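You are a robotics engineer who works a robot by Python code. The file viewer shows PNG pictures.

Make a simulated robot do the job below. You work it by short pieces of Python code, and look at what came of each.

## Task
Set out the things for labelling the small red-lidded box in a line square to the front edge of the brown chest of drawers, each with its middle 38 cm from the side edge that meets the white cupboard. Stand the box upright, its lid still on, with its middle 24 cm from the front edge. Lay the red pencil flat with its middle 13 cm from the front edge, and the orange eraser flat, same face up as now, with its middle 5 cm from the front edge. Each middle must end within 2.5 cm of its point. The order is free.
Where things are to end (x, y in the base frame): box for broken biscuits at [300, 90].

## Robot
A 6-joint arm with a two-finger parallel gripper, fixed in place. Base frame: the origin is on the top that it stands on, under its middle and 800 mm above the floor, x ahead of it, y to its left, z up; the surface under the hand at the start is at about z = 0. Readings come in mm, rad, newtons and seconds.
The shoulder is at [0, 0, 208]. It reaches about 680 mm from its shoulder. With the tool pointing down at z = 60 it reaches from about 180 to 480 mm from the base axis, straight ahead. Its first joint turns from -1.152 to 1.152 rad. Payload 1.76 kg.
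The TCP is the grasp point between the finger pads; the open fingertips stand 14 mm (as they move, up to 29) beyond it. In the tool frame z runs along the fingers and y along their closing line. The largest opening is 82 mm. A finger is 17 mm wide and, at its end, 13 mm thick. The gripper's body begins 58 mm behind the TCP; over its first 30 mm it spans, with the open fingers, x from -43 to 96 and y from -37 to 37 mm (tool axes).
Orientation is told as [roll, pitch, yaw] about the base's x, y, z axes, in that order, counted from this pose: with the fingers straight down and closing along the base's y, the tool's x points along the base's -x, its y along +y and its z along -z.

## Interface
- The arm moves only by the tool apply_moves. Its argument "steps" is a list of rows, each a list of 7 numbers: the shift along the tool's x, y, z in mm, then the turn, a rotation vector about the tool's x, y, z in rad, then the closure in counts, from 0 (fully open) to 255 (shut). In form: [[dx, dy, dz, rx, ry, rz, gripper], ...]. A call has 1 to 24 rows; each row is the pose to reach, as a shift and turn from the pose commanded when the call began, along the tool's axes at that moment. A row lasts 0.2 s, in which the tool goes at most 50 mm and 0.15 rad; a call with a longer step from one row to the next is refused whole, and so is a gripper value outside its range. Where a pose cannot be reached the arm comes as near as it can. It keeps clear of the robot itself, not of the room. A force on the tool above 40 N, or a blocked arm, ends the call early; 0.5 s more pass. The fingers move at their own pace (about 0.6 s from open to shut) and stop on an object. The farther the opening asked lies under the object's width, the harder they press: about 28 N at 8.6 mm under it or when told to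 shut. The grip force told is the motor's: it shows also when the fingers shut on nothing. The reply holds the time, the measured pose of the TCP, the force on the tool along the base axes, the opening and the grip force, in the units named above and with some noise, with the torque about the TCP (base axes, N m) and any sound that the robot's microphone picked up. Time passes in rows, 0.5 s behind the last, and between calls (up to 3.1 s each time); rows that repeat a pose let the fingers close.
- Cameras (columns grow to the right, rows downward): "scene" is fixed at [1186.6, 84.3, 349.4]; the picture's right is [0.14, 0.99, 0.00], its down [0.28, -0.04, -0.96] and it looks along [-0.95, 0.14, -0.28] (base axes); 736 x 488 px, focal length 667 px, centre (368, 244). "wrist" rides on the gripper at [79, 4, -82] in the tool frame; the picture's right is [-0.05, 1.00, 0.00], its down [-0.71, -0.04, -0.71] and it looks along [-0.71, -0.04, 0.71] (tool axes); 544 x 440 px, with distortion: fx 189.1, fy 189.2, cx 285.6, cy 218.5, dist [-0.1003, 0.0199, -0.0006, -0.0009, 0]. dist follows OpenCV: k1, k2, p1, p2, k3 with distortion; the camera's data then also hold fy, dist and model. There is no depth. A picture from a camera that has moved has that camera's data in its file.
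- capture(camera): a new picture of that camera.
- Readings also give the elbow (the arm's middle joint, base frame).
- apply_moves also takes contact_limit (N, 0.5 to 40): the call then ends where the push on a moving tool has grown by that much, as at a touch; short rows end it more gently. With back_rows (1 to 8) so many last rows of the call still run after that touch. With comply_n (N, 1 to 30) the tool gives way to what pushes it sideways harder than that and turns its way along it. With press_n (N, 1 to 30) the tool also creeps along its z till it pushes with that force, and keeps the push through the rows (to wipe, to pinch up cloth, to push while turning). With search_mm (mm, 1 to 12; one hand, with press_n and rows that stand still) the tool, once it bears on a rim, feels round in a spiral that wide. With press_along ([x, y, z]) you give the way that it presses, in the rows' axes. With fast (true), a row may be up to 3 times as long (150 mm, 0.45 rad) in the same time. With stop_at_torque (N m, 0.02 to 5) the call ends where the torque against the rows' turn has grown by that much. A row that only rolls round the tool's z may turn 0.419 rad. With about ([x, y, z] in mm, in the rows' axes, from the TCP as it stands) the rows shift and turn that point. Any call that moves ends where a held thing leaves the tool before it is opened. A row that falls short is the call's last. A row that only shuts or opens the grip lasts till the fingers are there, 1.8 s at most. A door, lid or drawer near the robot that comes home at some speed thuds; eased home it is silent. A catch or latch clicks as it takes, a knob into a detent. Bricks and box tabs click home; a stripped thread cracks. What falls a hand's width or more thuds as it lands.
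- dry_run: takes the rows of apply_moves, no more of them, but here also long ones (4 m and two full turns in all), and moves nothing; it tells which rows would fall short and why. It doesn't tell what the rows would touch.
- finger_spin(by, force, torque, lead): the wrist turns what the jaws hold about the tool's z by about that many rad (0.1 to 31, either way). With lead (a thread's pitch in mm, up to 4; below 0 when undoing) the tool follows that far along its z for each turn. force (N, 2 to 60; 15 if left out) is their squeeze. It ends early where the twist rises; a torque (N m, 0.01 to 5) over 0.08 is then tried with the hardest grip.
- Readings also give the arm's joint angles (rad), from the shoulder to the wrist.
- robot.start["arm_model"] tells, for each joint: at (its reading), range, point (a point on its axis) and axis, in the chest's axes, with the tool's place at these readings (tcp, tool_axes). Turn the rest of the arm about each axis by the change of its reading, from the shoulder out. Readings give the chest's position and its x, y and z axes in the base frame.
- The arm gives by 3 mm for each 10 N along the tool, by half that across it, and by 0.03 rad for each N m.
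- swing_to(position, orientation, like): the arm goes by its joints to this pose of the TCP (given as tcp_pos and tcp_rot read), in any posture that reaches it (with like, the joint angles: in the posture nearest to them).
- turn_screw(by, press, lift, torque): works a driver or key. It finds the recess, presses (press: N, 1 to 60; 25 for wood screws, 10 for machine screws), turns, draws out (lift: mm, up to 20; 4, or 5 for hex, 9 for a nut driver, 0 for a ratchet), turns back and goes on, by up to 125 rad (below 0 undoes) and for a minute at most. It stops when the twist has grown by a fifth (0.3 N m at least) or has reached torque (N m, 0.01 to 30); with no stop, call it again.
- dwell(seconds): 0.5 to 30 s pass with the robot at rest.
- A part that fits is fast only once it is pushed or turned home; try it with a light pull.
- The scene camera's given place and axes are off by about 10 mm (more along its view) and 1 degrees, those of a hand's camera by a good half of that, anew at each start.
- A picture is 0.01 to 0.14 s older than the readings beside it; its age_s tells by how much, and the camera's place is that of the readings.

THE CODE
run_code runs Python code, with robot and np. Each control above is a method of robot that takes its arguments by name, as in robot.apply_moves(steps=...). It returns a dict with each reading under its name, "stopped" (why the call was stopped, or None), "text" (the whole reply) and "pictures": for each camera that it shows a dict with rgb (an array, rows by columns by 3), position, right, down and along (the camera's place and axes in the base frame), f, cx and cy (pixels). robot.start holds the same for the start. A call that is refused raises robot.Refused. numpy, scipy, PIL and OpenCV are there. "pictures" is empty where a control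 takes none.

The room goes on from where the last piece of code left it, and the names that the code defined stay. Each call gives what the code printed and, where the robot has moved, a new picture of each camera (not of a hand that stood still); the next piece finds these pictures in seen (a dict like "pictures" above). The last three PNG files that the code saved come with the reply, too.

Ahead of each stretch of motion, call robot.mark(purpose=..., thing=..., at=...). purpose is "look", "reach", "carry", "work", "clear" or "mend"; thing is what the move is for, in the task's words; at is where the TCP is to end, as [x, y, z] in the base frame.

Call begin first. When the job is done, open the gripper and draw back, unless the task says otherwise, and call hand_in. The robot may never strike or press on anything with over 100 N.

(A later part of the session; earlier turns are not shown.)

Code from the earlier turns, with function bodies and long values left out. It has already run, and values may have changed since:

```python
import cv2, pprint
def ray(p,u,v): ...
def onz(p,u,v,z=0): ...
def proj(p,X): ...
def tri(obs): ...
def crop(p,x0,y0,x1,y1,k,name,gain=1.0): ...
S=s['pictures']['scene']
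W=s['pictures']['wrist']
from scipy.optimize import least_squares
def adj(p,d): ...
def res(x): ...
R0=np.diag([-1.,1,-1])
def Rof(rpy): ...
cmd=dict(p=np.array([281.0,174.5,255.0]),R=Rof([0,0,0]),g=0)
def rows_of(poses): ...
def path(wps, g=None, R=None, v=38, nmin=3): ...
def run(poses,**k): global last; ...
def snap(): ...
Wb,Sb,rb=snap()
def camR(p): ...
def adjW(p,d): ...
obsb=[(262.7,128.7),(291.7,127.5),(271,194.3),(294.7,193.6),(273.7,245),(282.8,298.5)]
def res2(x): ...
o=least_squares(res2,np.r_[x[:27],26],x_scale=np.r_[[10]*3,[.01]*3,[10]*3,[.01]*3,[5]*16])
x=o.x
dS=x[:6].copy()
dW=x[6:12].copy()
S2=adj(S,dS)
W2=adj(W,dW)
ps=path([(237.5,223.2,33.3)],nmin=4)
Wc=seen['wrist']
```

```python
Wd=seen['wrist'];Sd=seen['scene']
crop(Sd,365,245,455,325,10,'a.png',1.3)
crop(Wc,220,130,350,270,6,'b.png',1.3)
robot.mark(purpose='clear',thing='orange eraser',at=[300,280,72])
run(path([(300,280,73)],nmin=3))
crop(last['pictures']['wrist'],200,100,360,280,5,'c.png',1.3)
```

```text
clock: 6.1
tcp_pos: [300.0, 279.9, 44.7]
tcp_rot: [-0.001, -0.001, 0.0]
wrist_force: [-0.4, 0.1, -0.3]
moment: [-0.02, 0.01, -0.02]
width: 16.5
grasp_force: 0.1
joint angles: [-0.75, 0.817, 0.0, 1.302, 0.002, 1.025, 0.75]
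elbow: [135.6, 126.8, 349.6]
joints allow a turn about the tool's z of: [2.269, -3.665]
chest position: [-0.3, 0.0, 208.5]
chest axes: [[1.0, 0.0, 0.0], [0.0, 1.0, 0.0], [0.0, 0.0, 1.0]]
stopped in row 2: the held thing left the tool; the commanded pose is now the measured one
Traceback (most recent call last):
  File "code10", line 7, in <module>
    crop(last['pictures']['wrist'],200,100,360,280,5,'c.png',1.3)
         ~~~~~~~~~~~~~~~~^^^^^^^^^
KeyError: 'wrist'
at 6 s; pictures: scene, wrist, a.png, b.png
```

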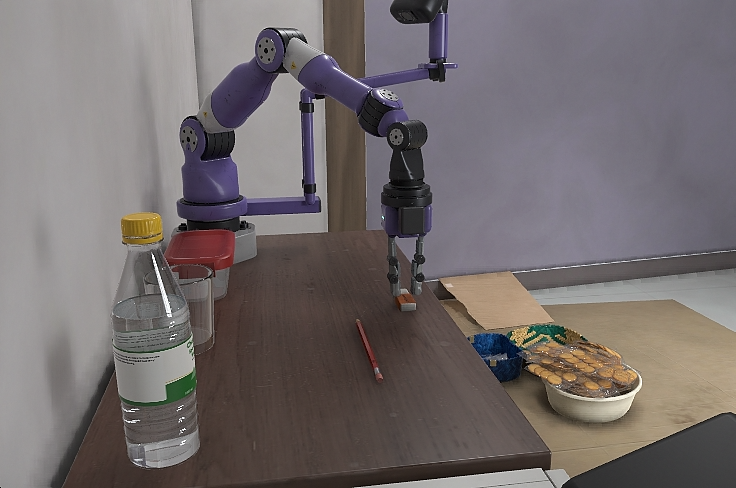

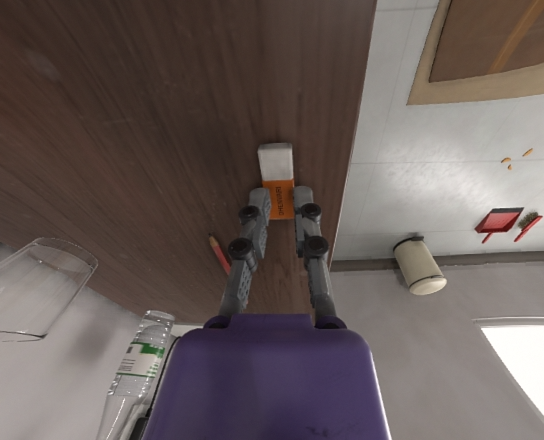

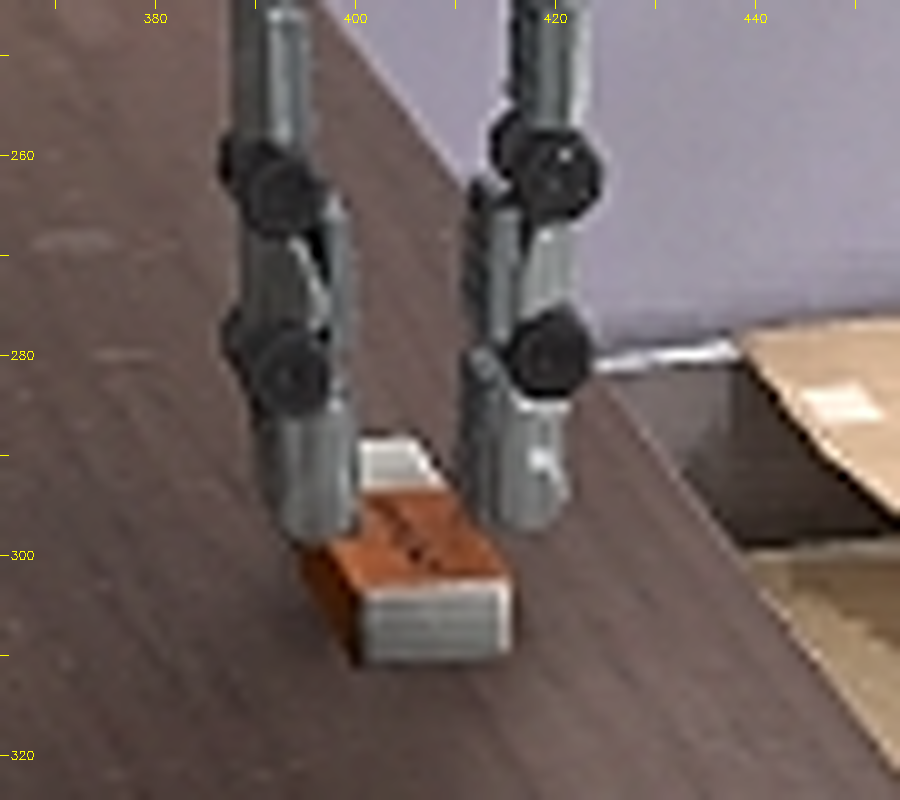

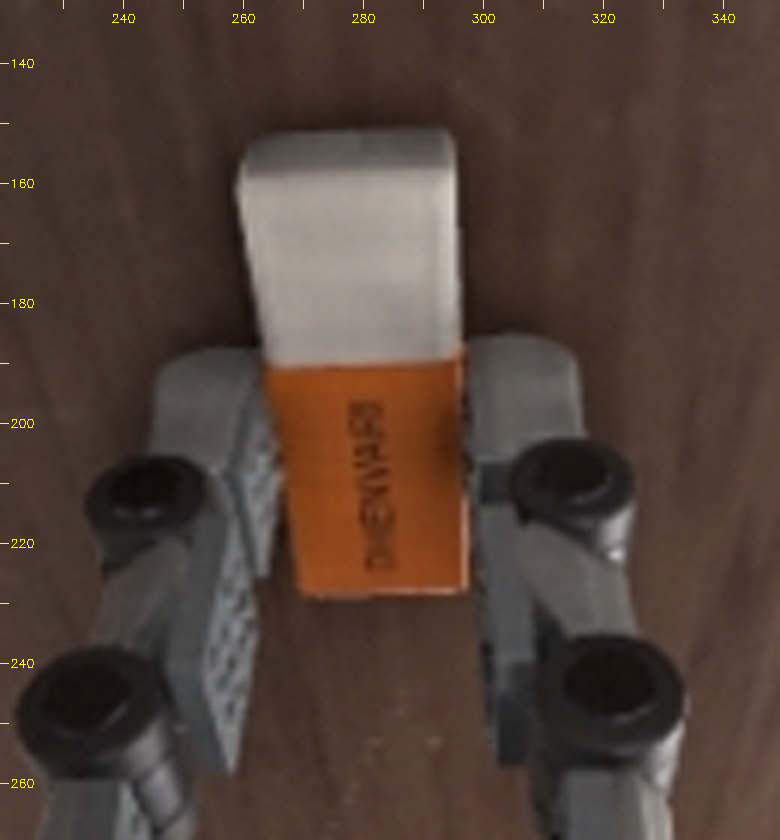

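```python
We=seen['wrist'];Se=seen['scene']
crop(We,195,130,335,280,6,'a.png',1.3)
print([onz(S2,u,v,z) for u,v,z in[(400.7,310.7,0),(415.5,310.2,0),(406,288.3,11)]])
W4=adjW(We,dW)
print([onz(W4,u,v,11) for u,v in[(258,149),(292,147),(269,219),(294,218)]], onz(W4,209,235,3.7))
for pit,xx in((0,405),(-.08,420),(-.1,430),(-.12,438),(-.15,438)):
    print(pit,xx,robot.dry_run(steps=rows_of([((300,280,70),R0,160),((xx,205,62),Rof([0,pit,0]),160),((xx,205,28),Rof([0,pit,0]),160)]))['text'])
print(cmd)
```

```text
[array([327.2, 269.6,   0. ]), array([328.5, 290.3,   0. ]), array([268. , 289.7,  11. ])]
[array([267.8, 267.8,  11. ]), array([267.8, 289.6,  11. ]), array([331.1, 267.5,  11. ]), array([330.9, 289.1,  11. ])] [358.2 201.5   3.7]
0 405 every row is in reach
-0.08 420 every row is in reach
-0.1 430 every row is in reach
-0.12 438 every row is in reach
-0.15 438 every row is in reach
{'p': array([300. , 279.9,  44.7]), 'R': array([[-1.,  0.,  0.],
       [ 0.,  1.,  0.],
       [ 0.,  0., -1.]]), 'g': 203}
at 6 s; pictures: scene, wrist, a.png
```

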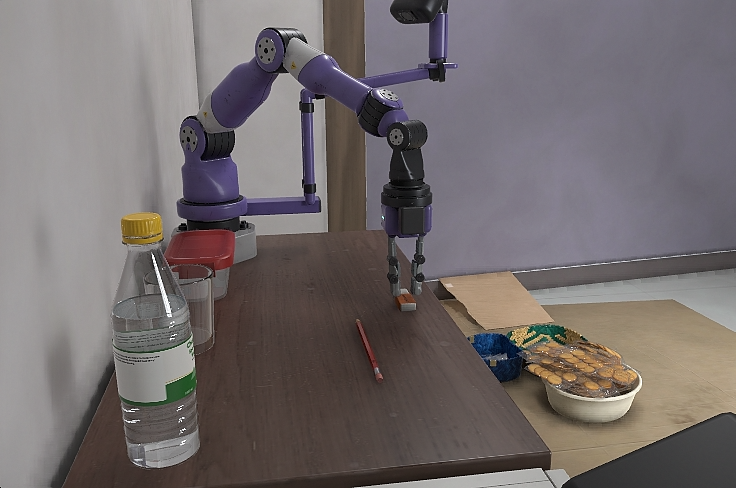

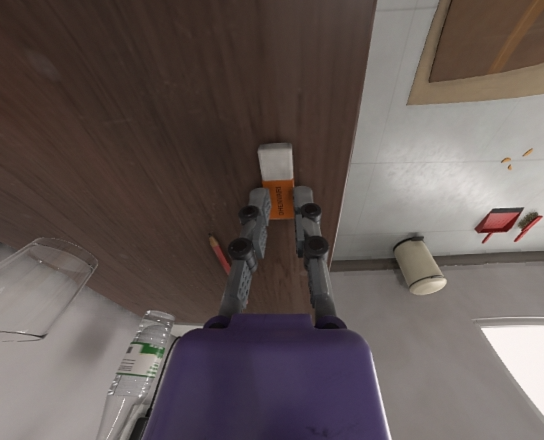

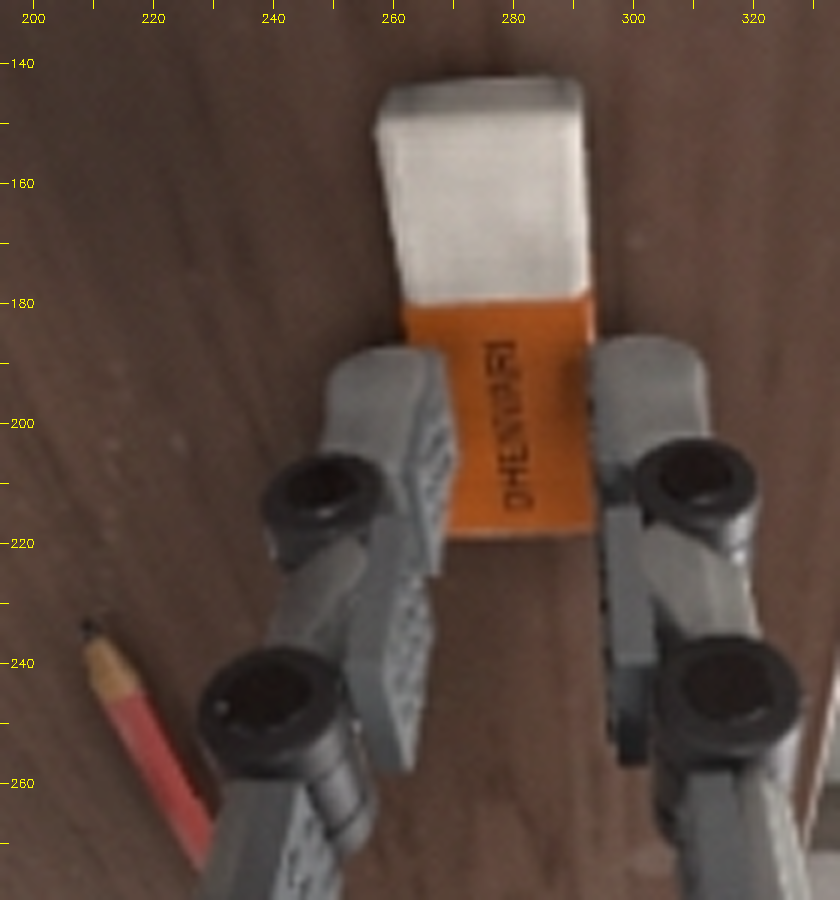

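```python
Rp=Rof([0,-.13,0])
robot.mark(purpose='reach',thing='red pencil',at=[436,204,30])
run(path([(306,277,66),(370,238,80),(430,206,66),(436,204,48)],g=168,R=Rp))
Wf,Sf,_=snap()
crop(Wf,215,100,345,290,5,'a.png',1.3)
crop(Sf,330,290,410,390,10,'b.png',1.3)
```

```text
clock: 8.1
tcp_pos: [437.2, 202.1, 47.2]
tcp_rot: [-0.005, -0.127, 0.001]
wrist_force: [0.9, 1.2, -0.5]
moment: [0.01, 0.0, 0.01]
width: 28.5
grasp_force: 0.1
joint angles: [-0.476, 1.08, 0.0, 0.808, 0.15, 1.14, 0.335]
elbow: [193.1, 100.1, 295.2]
joints allow a turn about the tool's z of: [2.618, -3.316]
chest position: [-0.3, 0.0, 208.5]
chest axes: [[1.0, 0.0, 0.0], [0.0, 1.0, 0.0], [0.0, 0.0, 1.0]]
{'clock': None, 'tcp_pos': None, 'tcp_rot': None, 'wrist_force': None, 'width': None}
at 8 s; pictures: scene, wrist, a.png, b.png
```

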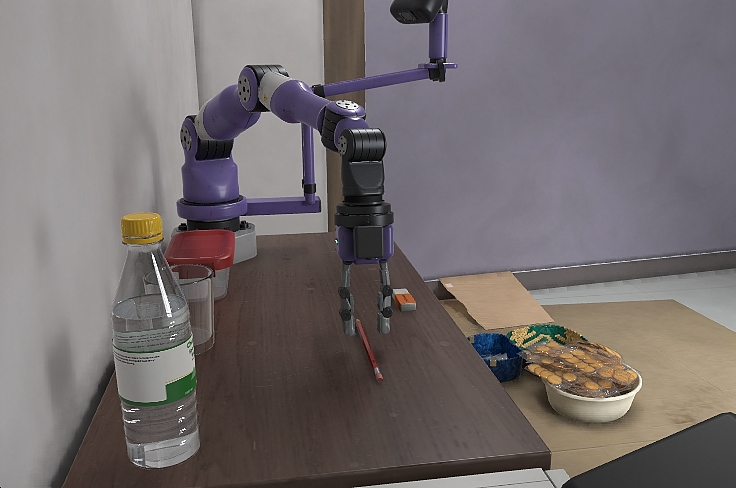

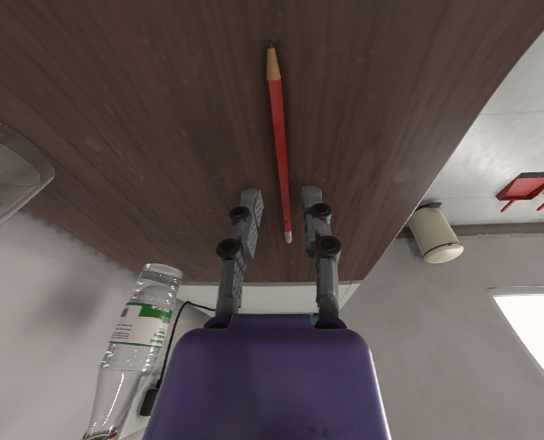

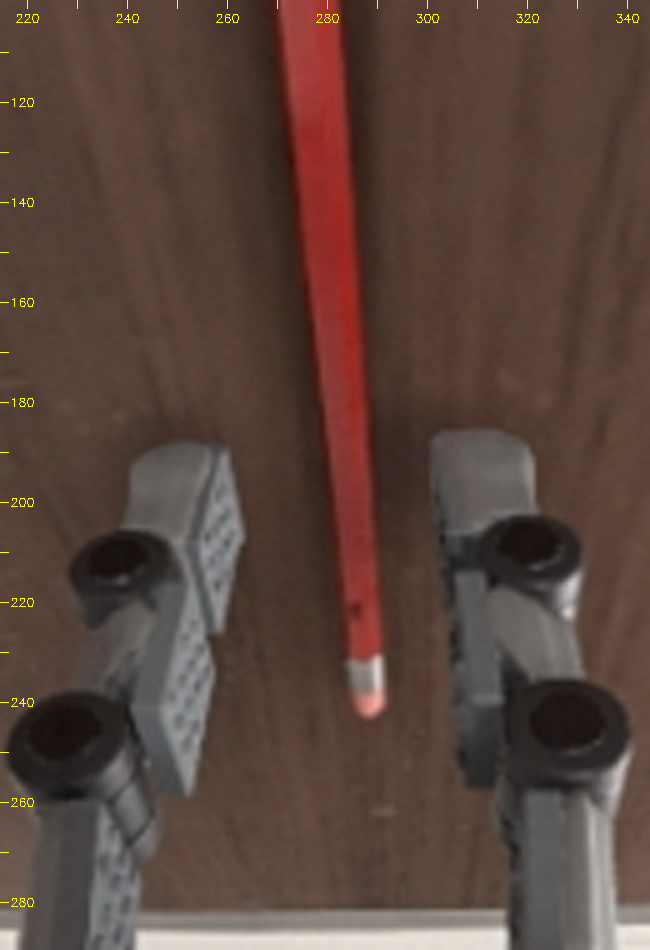

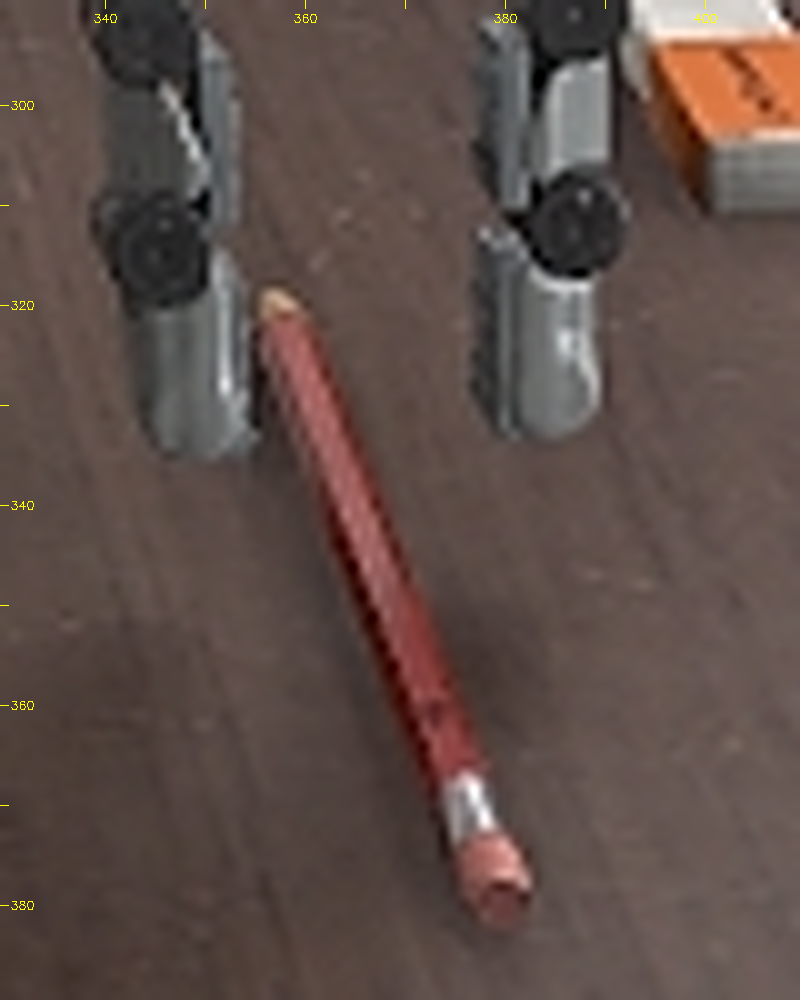

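```python
W5=adjW(Wf,dW)
a,b=onz(W5,270.5,40,3.7),onz(W5,288.3,242,3.7);print(a,b,(a+b)/2)
print('edges',onz(W5,362,280.5),onz(W5,270,282),onz(W5,440,167),onz(W5,500,85))
run([(np.array([436,204.3,z]),Rp,168) for z in(43,38,34,32,31,30,29,28.3)],contact_limit=2.0)
```

```text
[354.1 203.5   3.7] [530.5 203.4   3.7] [442.3 203.5   3.7]
edges [678.5 329.5   0. ] [674.3 164.    0. ] [432.1 326.7  -0. ] [376.  329.7   0. ]
clock: 10.4
tcp_pos: [436.7, 204.4, 29.7]
tcp_rot: [-0.005, -0.129, 0.001]
wrist_force: [0.2, 0.7, 0.2]
moment: [0.0, 0.03, -0.01]
width: 28.5
grasp_force: 0.0
joint angles: [-0.478, 1.119, 0.0, 0.812, 0.138, 1.096, 0.349]
elbow: [191.7, 99.6, 286.4]
joints allow a turn about the tool's z of: [2.618, -3.316]
chest position: [-0.3, 0.0, 208.5]
chest axes: [[1.0, 0.0, 0.0], [0.0, 1.0, 0.0], [0.0, 0.0, 1.0]]
stopped in row 8: the force on the tool changed by as much as was asked; the commanded pose now lies on the row's line, as far along as the tool got
at 10 s; pictures: scene, wrist
```

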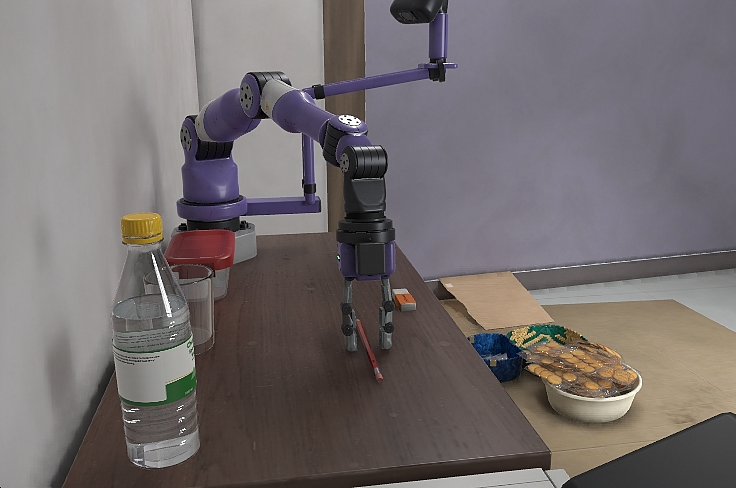

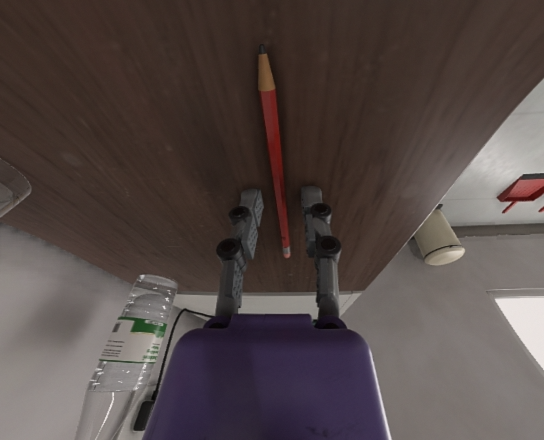

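```python
cmd['p']=np.array([436,204.3,29.7])
run([(np.array([436,204.3,30.2]),Rp,255)]*2)
Wg,Sg,_=snap()
crop(Wg,225,140,335,280,6,'a.png',1.4)
crop(Sg,330,290,410,390,10,'b.png',1.3)
```

```text
clock: 11.4
tcp_pos: [436.8, 204.4, 29.9]
tcp_rot: [-0.005, -0.129, 0.001]
wrist_force: [-1.0, -0.8, 0.3]
moment: [0.02, -0.03, -0.03]
width: 7.6
grasp_force: 27.4
joint angles: [-0.478, 1.119, 0.0, 0.812, 0.138, 1.096, 0.349]
elbow: [197.1, 100.0, 289.7]
joints allow a turn about the tool's z of: [2.618, -3.316]
chest position: [-0.3, 0.0, 208.5]
chest axes: [[1.0, 0.0, 0.0], [0.0, 1.0, 0.0], [0.0, 0.0, 1.0]]
{'clock': None, 'tcp_pos': None, 'tcp_rot': None, 'wrist_force': None, 'width': None}
at 11 s; pictures: scene, wrist, a.png, b.png
```

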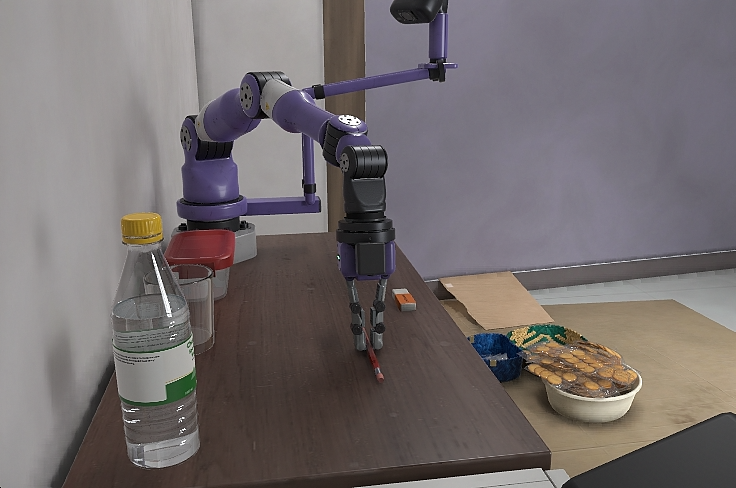

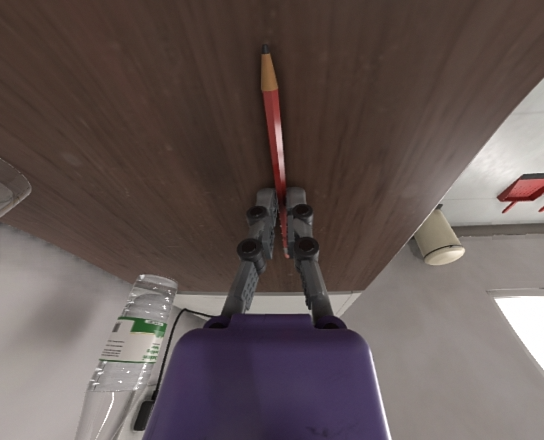

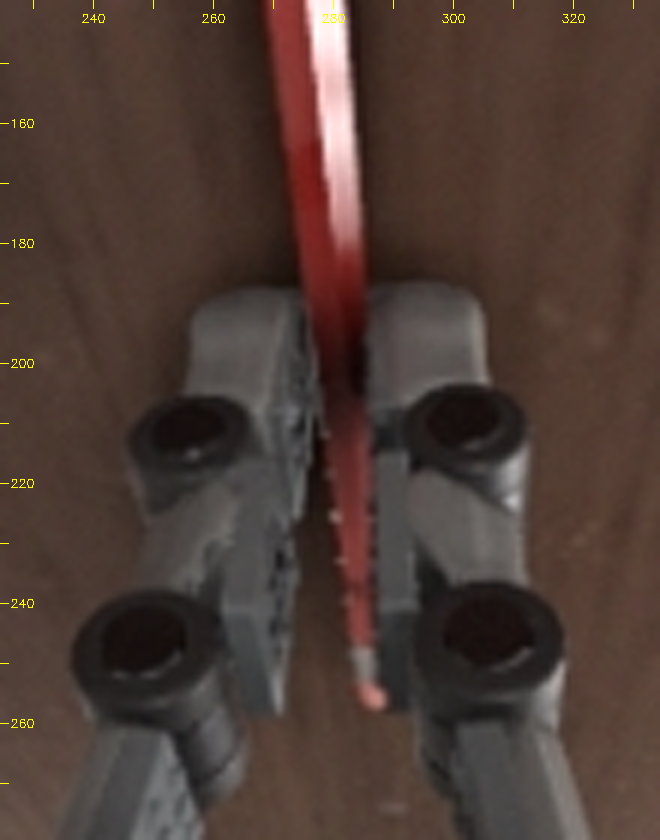

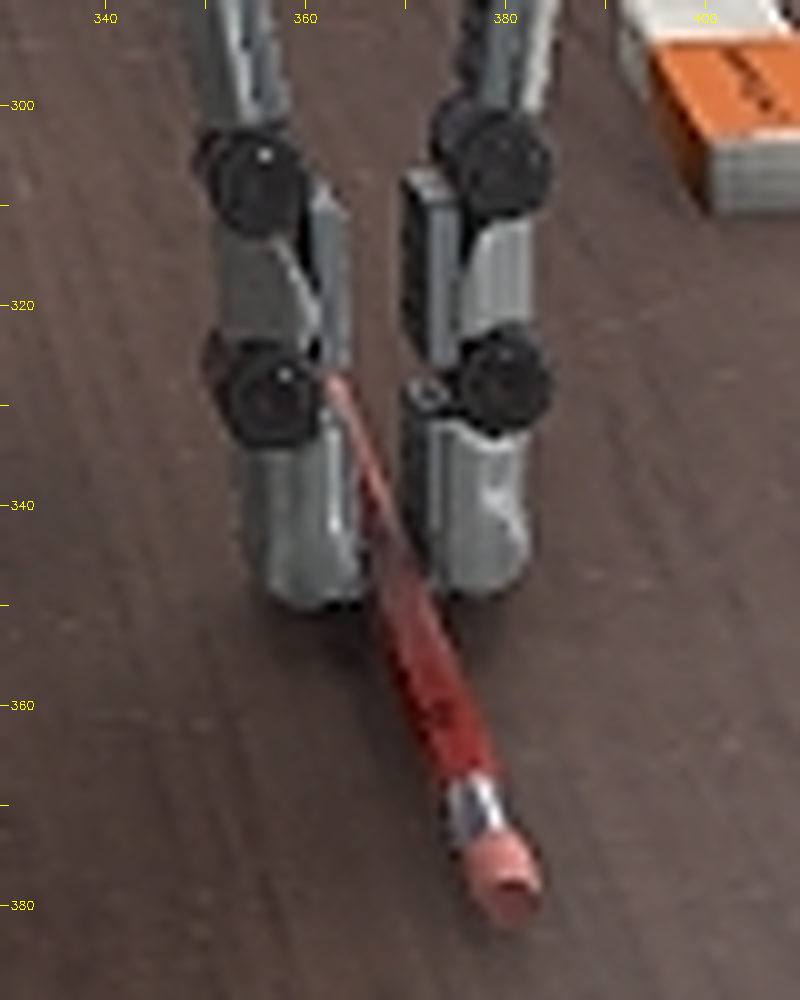

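```python
robot.mark(purpose='carry',thing='red pencil',at=[294,200,30])
r=run(path([(432,204.2,44),(365,202,52),(299,200,47),(293.5,200,37)],v=30))
if not r['stopped'] and r['width']>5:
    run([(np.array([293.5,200,z]),Rp,255) for z in(34,32,31,30.3)],contact_limit=2.0)
```

```text
clock: 13.4
tcp_pos: [292.6, 201.2, 37.4]
tcp_rot: [-0.002, -0.127, 0.002]
wrist_force: [-0.3, 0.0, -0.1]
moment: [0.02, 0.01, 0.01]
width: 7.6
grasp_force: 28.0
joint angles: [-0.66, 0.559, 0.0, 1.808, 0.101, 0.672, 0.59]
elbow: [112.6, 87.3, 388.2]
joints allow a turn about the tool's z of: [2.269, -3.491]
chest position: [-0.3, 0.0, 208.5]
chest axes: [[1.0, 0.0, 0.0], [0.0, 1.0, 0.0], [0.0, 0.0, 1.0]]
clock: 14.6
tcp_pos: [293.6, 198.8, 29.1]
tcp_rot: [-0.002, -0.127, 0.002]
wrist_force: [-0.4, -0.2, -1.4]
moment: [0.03, 0.03, -0.02]
width: 7.6
grasp_force: 28.3
joint angles: [-0.654, 0.576, 0.0, 1.81, 0.099, 0.651, 0.588]
elbow: [115.2, 90.2, 388.7]
joints allow a turn about the tool's z of: [2.269, -3.491]
chest position: [-0.3, 0.0, 208.5]
chest axes: [[1.0, 0.0, 0.0], [0.0, 1.0, 0.0], [0.0, 0.0, 1.0]]
at 15 s; pictures: scene, wrist
```

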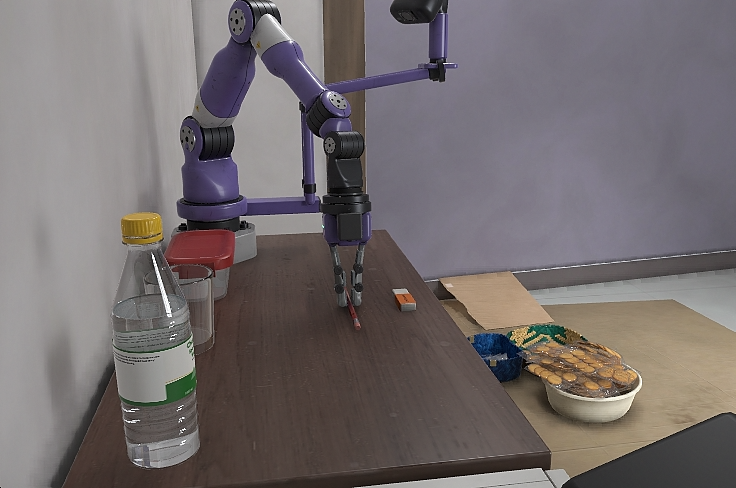

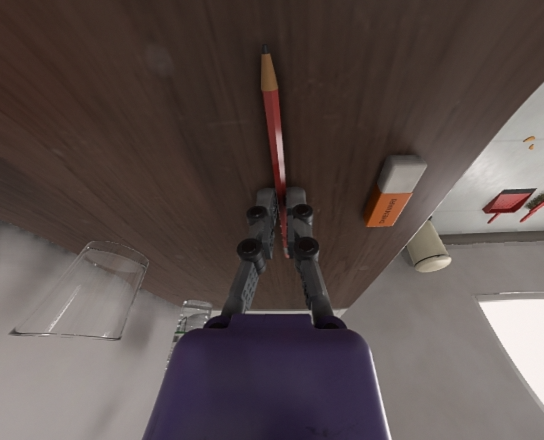

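```python
for z in (62,66,70):
    print(z,'scene',[onz(S2,u,v,z)[:2] for u,v in [(163.5,255),(233,253),(234.5,236),(175,235),(200,257.5),(205,229.5)]])
    print(z,'wrist',[onz(W2,u,v,z)[:2] for u,v in [(44,0),(108,97),(145,0),(178,90),(150,116.5)]])
d=robot.dry_run(steps=rows_of([((293,200,70),Rp,175),((250,120,130),R0,175),((186,-3,122),R0,175),((186,-3,88),R0,175),((305,90,88),R0,175)]))['text'];print(d)
if 'every row' in d:
    robot.mark(purpose='clear',thing='red pencil',at=[293,200,60])
    run([(cmd['p'],Rp,175),(cmd['p']+[0,0,6],Rp,175),(cmd['p']+[0,0,28],Rp,175)])
    robot.mark(purpose='reach',thing='small red-lidded box',at=[186,-3,93])
    run(path([(285,186,95),(250,120,132),(200,20,134),(186,-3,118)],R=R0,v=42))
    Wh,Sh,_=snap()
    crop(Wh,130,0,430,300,4,'a.png',1.2)
    crop(Sh,140,160,280,320,7,'b.png',1.3)
```

```text
62 scene [array([213.8, -58.1]), array([218.9,  40.9]), array([121.9,  39.8]), array([100.9, -55. ]), array([234.6,  -4.9]), array([ 72.1, -10.1])]
62 wrist [array([147.8, -57.9]), array([226.7, -58.8]), array([149.8,  42. ]), array([230. ,  41.8]), array([257. , -12.6])]
66 scene [array([227.6, -56. ]), array([232.6,  41.6]), array([137. ,  40.5]), array([116.4, -53. ]), array([248.2,  -3.5]), array([88. , -8.6])]
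66 wrist [array([148.5, -54.4]), array([226.2, -55.3]), array([150.5,  44. ]), array([229.5,  43.9]), array([256.1,  -9.8])]
70 scene [array([241.4, -53.9]), array([246.4,  42.3]), array([152.2,  41.2]), array([131.8, -50.9]), array([261.7,  -2.2]), array([103.9,  -7.2])]
70 wrist [array([149.2, -50.9]), array([225.8, -51.8]), array([151.2,  46.1]), array([229.,  46.]), array([255.3,  -6.9])]
every row is in reach
clock: 16.1
tcp_pos: [293.0, 200.4, 58.5]
tcp_rot: [0.001, -0.129, 0.002]
wrist_force: [0.5, 0.0, 0.3]
moment: [0.0, 0.01, -0.01]
width: 25.8
grasp_force: 0.1
joint angles: [-0.658, 0.497, 0.0, 1.799, 0.106, 0.74, 0.579]
elbow: [103.8, 79.1, 400.8]
joints allow a turn about the tool's z of: [2.269, -3.491]
chest position: [-0.3, 0.0, 208.5]
chest axes: [[1.0, 0.0, 0.0], [0.0, 1.0, 0.0], [0.0, 0.0, 1.0]]
clock: 18.6
tcp_pos: [186.7, -3.0, 116.7]
tcp_rot: [0.004, -0.005, 0.003]
wrist_force: [0.9, -0.3, 0.0]
moment: [-0.02, 0.04, 0.01]
width: 25.8
grasp_force: 0.1
joint angles: [0.021, -0.248, 0.0, 2.443, -0.009, 0.942, -0.017]
elbow: [-31.3, 3.6, 437.6]
joints allow a turn about the tool's z of: [2.967, -2.967]
chest position: [-0.3, 0.0, 208.5]
chest axes: [[1.0, 0.0, 0.0], [0.0, 1.0, 0.0], [0.0, 0.0, 1.0]]
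{'clock': None, 'tcp_pos': None, 'tcp_rot': None, 'wrist_force': None, 'width': None}
at 19 s; pictures: scene, wrist, a.png, b.png
```

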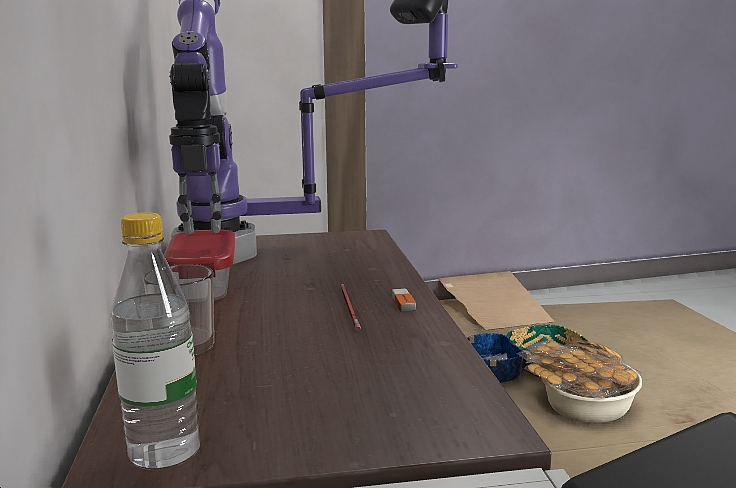

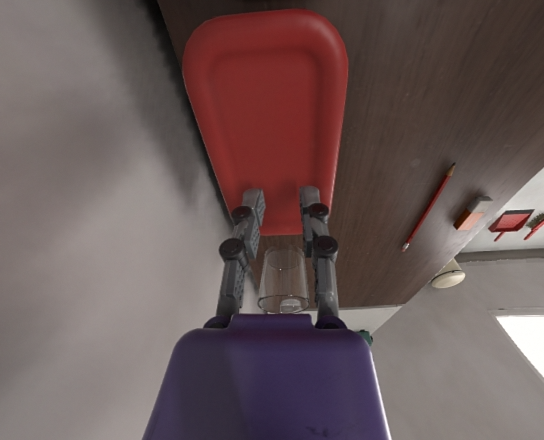

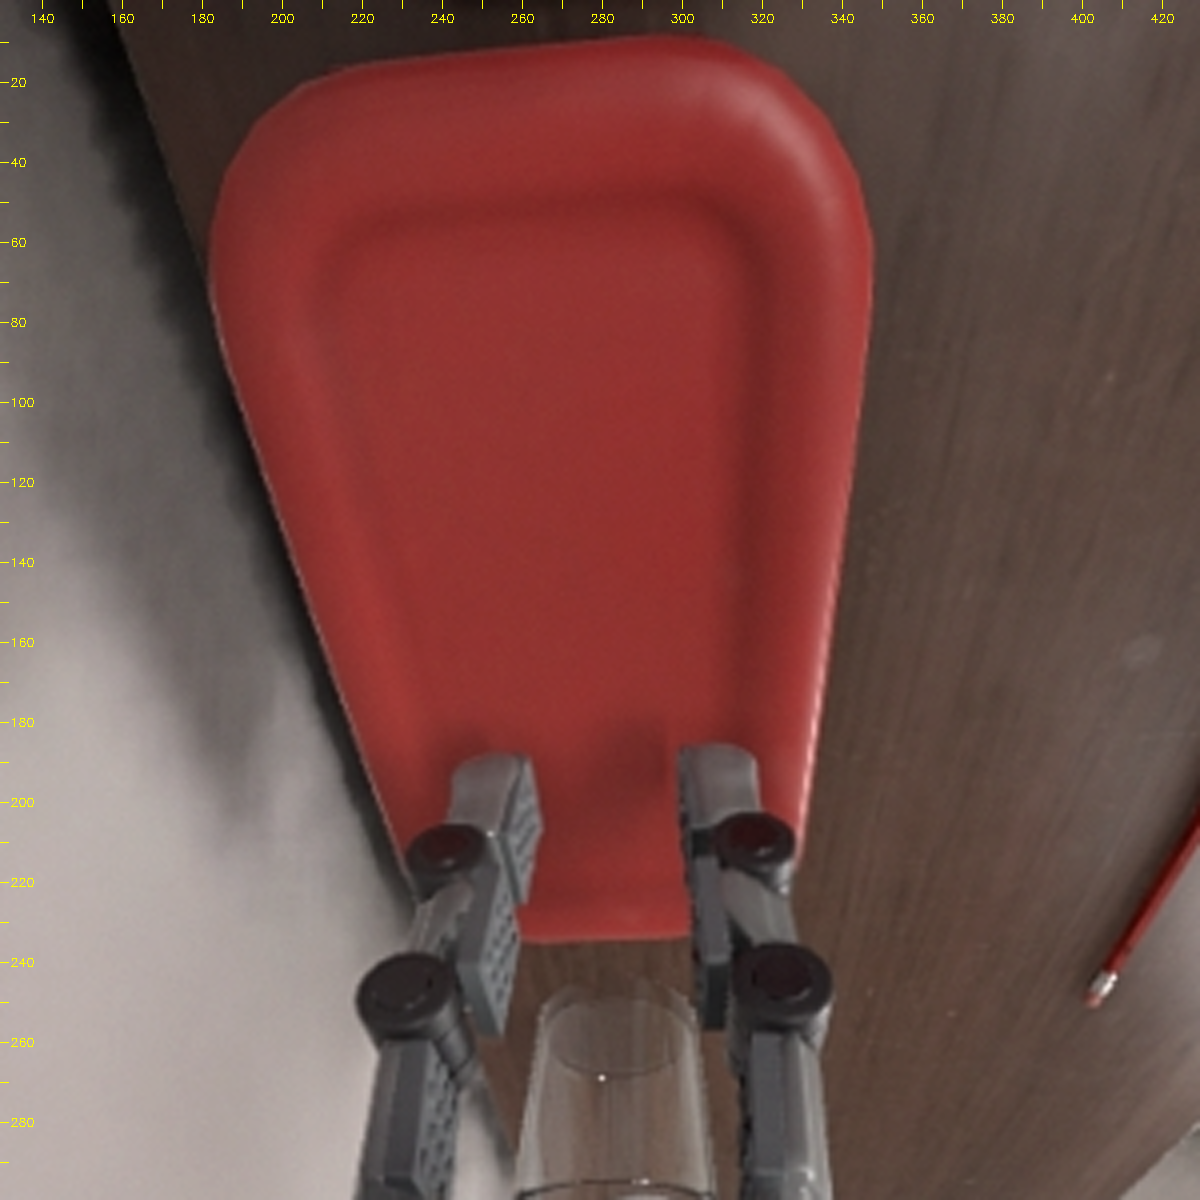

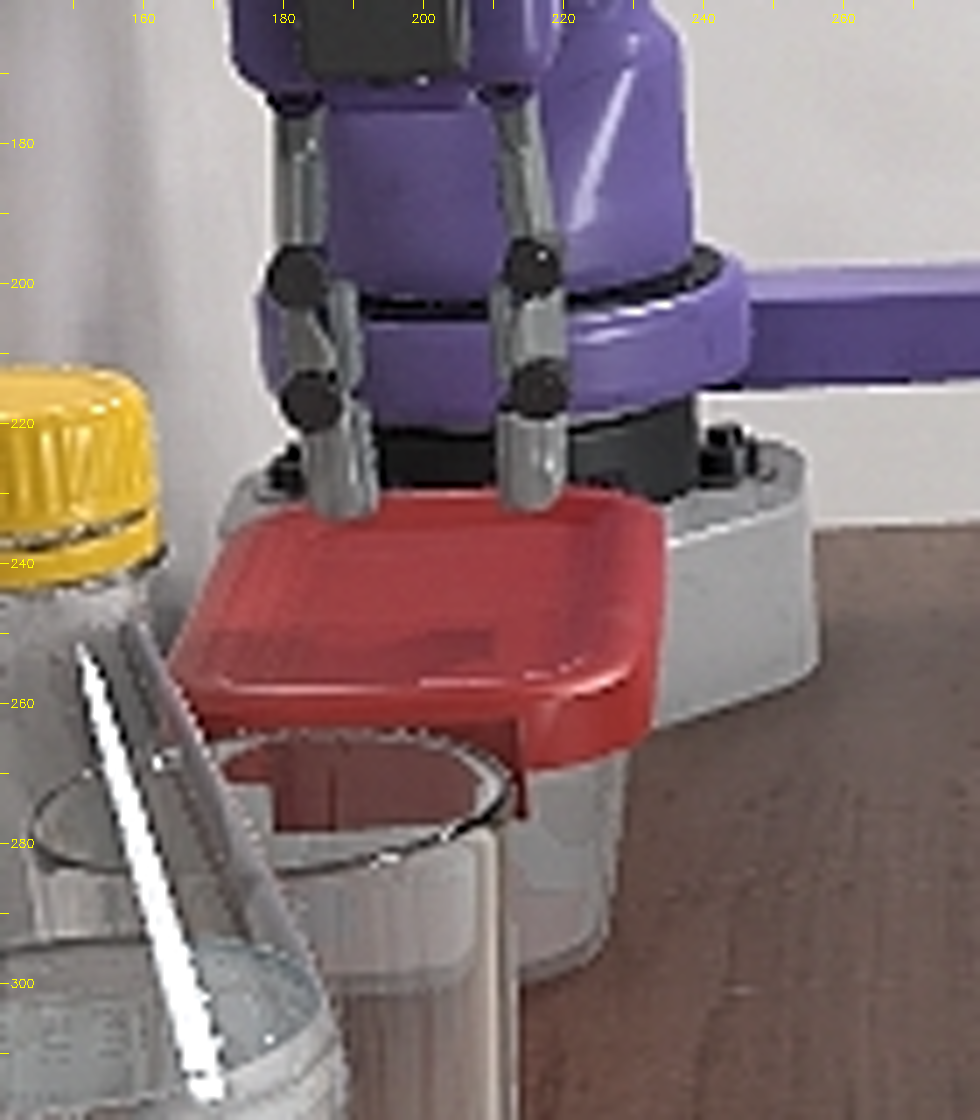

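```python
W6=adjW(Wh,dW)
for z in(62,66,69):
    print(z,[onz(W6,u,v,z)[:2] for u,v in[(260,11),(280,234.5),(190,100),(221,190),(345,100),(333,190)]])
print('pencil',onz(W6,455,163,3.7),onz(W6,402.5,250,3.7))
print('glass',onz(W6,283,244,0),onz(W6,264,255,0),onz(W6,303,255,0),onz(S2,214,343,0),onz(S2,190,354.5,0))
run([(np.array([185,-5,z]),R0,175) for z in(110,102,98,96,94,92,90,88)],contact_limit=3.0)
```

```text
62 [array([85. , -6.7]), array([260. ,  -9.7]), array([123.1, -58. ]), array([196.1, -57.8]), array([129.6,  42.3]), array([201.8,  42.1])]
66 [array([85.4, -6.3]), array([255.3,  -9.3]), array([122.4, -56.2]), array([193.2, -55.9]), array([128.7,  41.2]), array([198.8,  41.1])]
69 [array([85.7, -6. ]), array([251.7,  -8.9]), array([121.9, -54.8]), array([191.1, -54.5]), array([128.1,  40.4]), array([196.5,  40.3])]
pencil [210.7 203.9   3.7] [387.1 204.6   3.7]
glass [358.4 -13.4   0. ] [389.7 -50.6   0. ] [393.7  21.2   0. ] [397.7  21.1   0. ] [426.8  -4.8   0. ]
clock: 20.9
tcp_pos: [185.2, -6.1, 92.3]
tcp_rot: [-0.003, -0.002, 0.002]
wrist_force: [0.8, -0.3, 0.6]
moment: [0.04, -0.01, -0.02]
width: 25.8
grasp_force: 0.0
joint angles: [0.023, -0.171, 0.0, 2.494, 0.005, 0.817, -0.028]
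elbow: [-15.8, 2.1, 440.0]
joints allow a turn about the tool's z of: [2.967, -2.967]
chest position: [-0.3, 0.0, 208.5]
chest axes: [[1.0, 0.0, 0.0], [0.0, 1.0, 0.0], [0.0, 0.0, 1.0]]
stopped in row 8: the force on the tool changed by as much as was asked; the commanded pose now lies on the row's line, as far along as the tool got
at 21 s; pictures: scene, wrist
```

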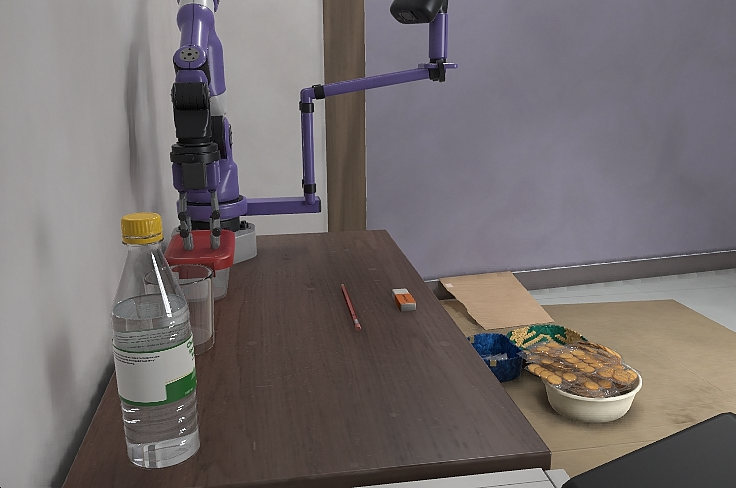

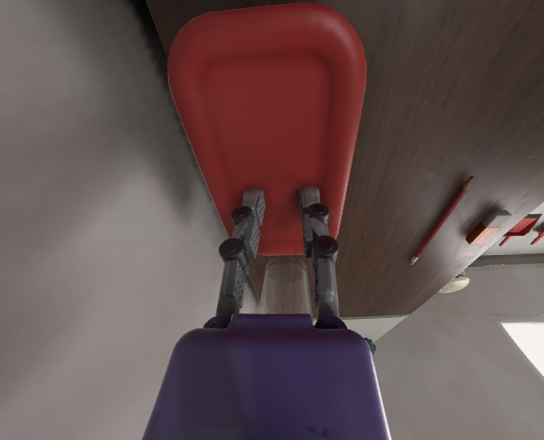

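```python
Wi=seen['wrist']
cmd['p']=np.array([185,-5,92.3])
robot.mark(purpose='work',thing='small red-lidded box',at=[315,91,92])
ps=[(cmd['p'].copy(),R0,175)]*2+path([(213,29,92.3)],v=11)
run(ps,press_n=6)
```

```text
clock: 23.1
tcp_pos: [213.2, 28.8, 92.6]
tcp_rot: [-0.004, 0.002, 0.001]
wrist_force: [-1.0, -2.4, 6.9]
moment: [-0.12, 0.06, 0.01]
width: 26.3
grasp_force: 0.8
joint angles: [-0.136, -0.038, 0.0, 2.363, 0.005, 0.819, 0.133]
elbow: [16.2, 1.4, 439.6]
joints allow a turn about the tool's z of: [2.793, -3.142]
chest position: [-0.3, 0.0, 208.5]
chest axes: [[1.0, 0.0, 0.0], [0.0, 1.0, 0.0], [0.0, 0.0, 1.0]]
at 23 s; pictures: scene, wrist
```

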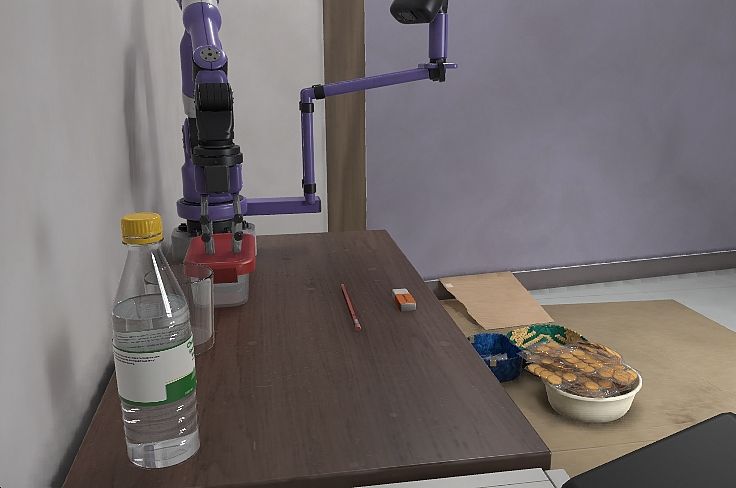

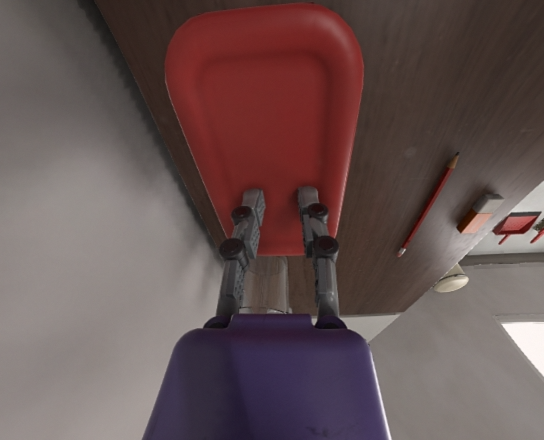

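```python
z=cmd['p'][2]
run(path([(255,72,z),(315,92,z)],v=15),press_n=6)
Wj,Sj,_=snap()
def lid(p,z=66):
    q=adjW(p,dW);im=p['rgb'].astype(int)
    m=((im[...,0]>1.7*im[...,1])&(im[...,0]>70)).astype(np.uint8)
    c=max(cv2.findContours(m,cv2.RETR_EXTERNAL,cv2.CHAIN_APPROX_NONE)[0],key=cv2.contourArea)[:,0]
    P=np.array([onz(q,u,v,z)[:2] for u,v in c],np.float32)
    return cv2.minAreaRect(P)
print(lid(Wi),lid(Wj))
```

```text
clock: 25.9
tcp_pos: [314.2, 91.9, 92.7]
tcp_rot: [-0.003, 0.004, 0.001]
wrist_force: [-3.2, -1.2, 6.6]
moment: [0.0, 0.06, -0.01]
width: 25.7
grasp_force: 0.1
joint angles: [-0.284, 0.389, 0.0, 1.803, 0.0, 0.953, 0.284]
elbow: [107.3, 30.5, 411.0]
joints allow a turn about the tool's z of: [2.618, -3.142]
chest position: [-0.3, 0.0, 208.5]
chest axes: [[1.0, 0.0, 0.0], [0.0, 1.0, 0.0], [0.0, 0.0, 1.0]]
{'clock': None, 'tcp_pos': None, 'tcp_rot': None, 'wrist_force': None, 'width': None}
((172.0763397216797, -6.82476806640625), (171.7185821533203, 97.48656463623047), 0.306049108505249) ((301.1834411621094, 89.26632690429688), (172.4670867919922, 97.96379852294922), 0.061278022825717926)
at 26 s; pictures: scene, wrist
```

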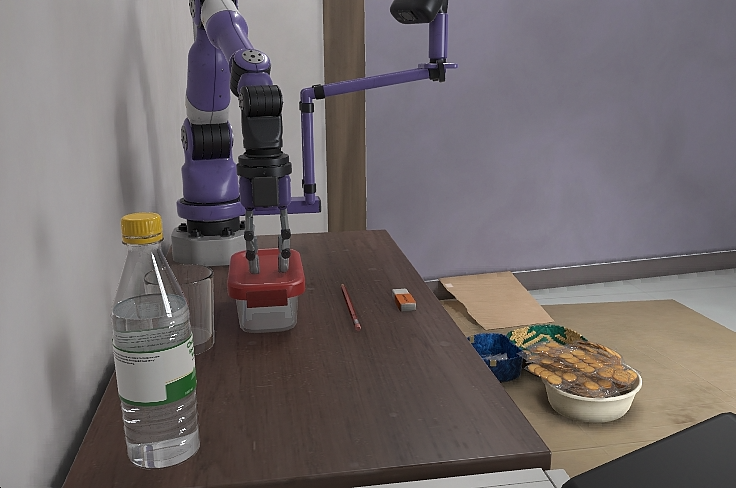

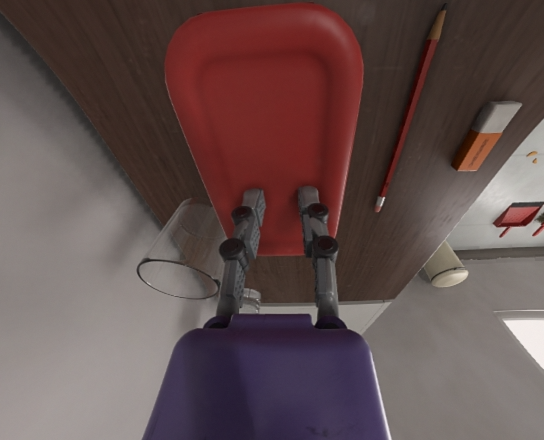

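```python
robot.mark(purpose='clear',thing='small red-lidded box',at=[280,125,235])
ps=path([(314.2,91.9,135),(280,125,235)])
run([(p,R,175 if p[2]<120 else 0) for p,R,g in ps])
Wk,Sk,_=snap()
print(lid(Wk))
crop(Wk,150,0,420,270,4,'a.png',1.2)
crop(Sk,130,220,450,370,4,'b.png',1.3)
```

```text
clock: 27.8
tcp_pos: [279.5, 126.2, 231.7]
tcp_rot: [-0.003, 0.002, 0.001]
wrist_force: [0.0, -0.4, 0.1]
moment: [-0.01, 0.0, 0.03]
width: 82.0
grasp_force: 0.1
joint angles: [-0.422, 0.136, 0.0, 1.559, 0.005, 1.449, 0.417]
elbow: [50.6, 23.8, 432.6]
joints allow a turn about the tool's z of: [2.618, -3.491]
chest position: [-0.3, 0.0, 208.5]
chest axes: [[1.0, 0.0, 0.0], [0.0, 1.0, 0.0], [0.0, 0.0, 1.0]]
{'clock': None, 'tcp_pos': None, 'tcp_rot': None, 'wrist_force': None, 'width': None}
((300.8145751953125, 88.61122131347656), (172.82704162597656, 100.00554656982422), 0.12299549579620361)
at 28 s; pictures: scene, wrist, a.png, b.png
```

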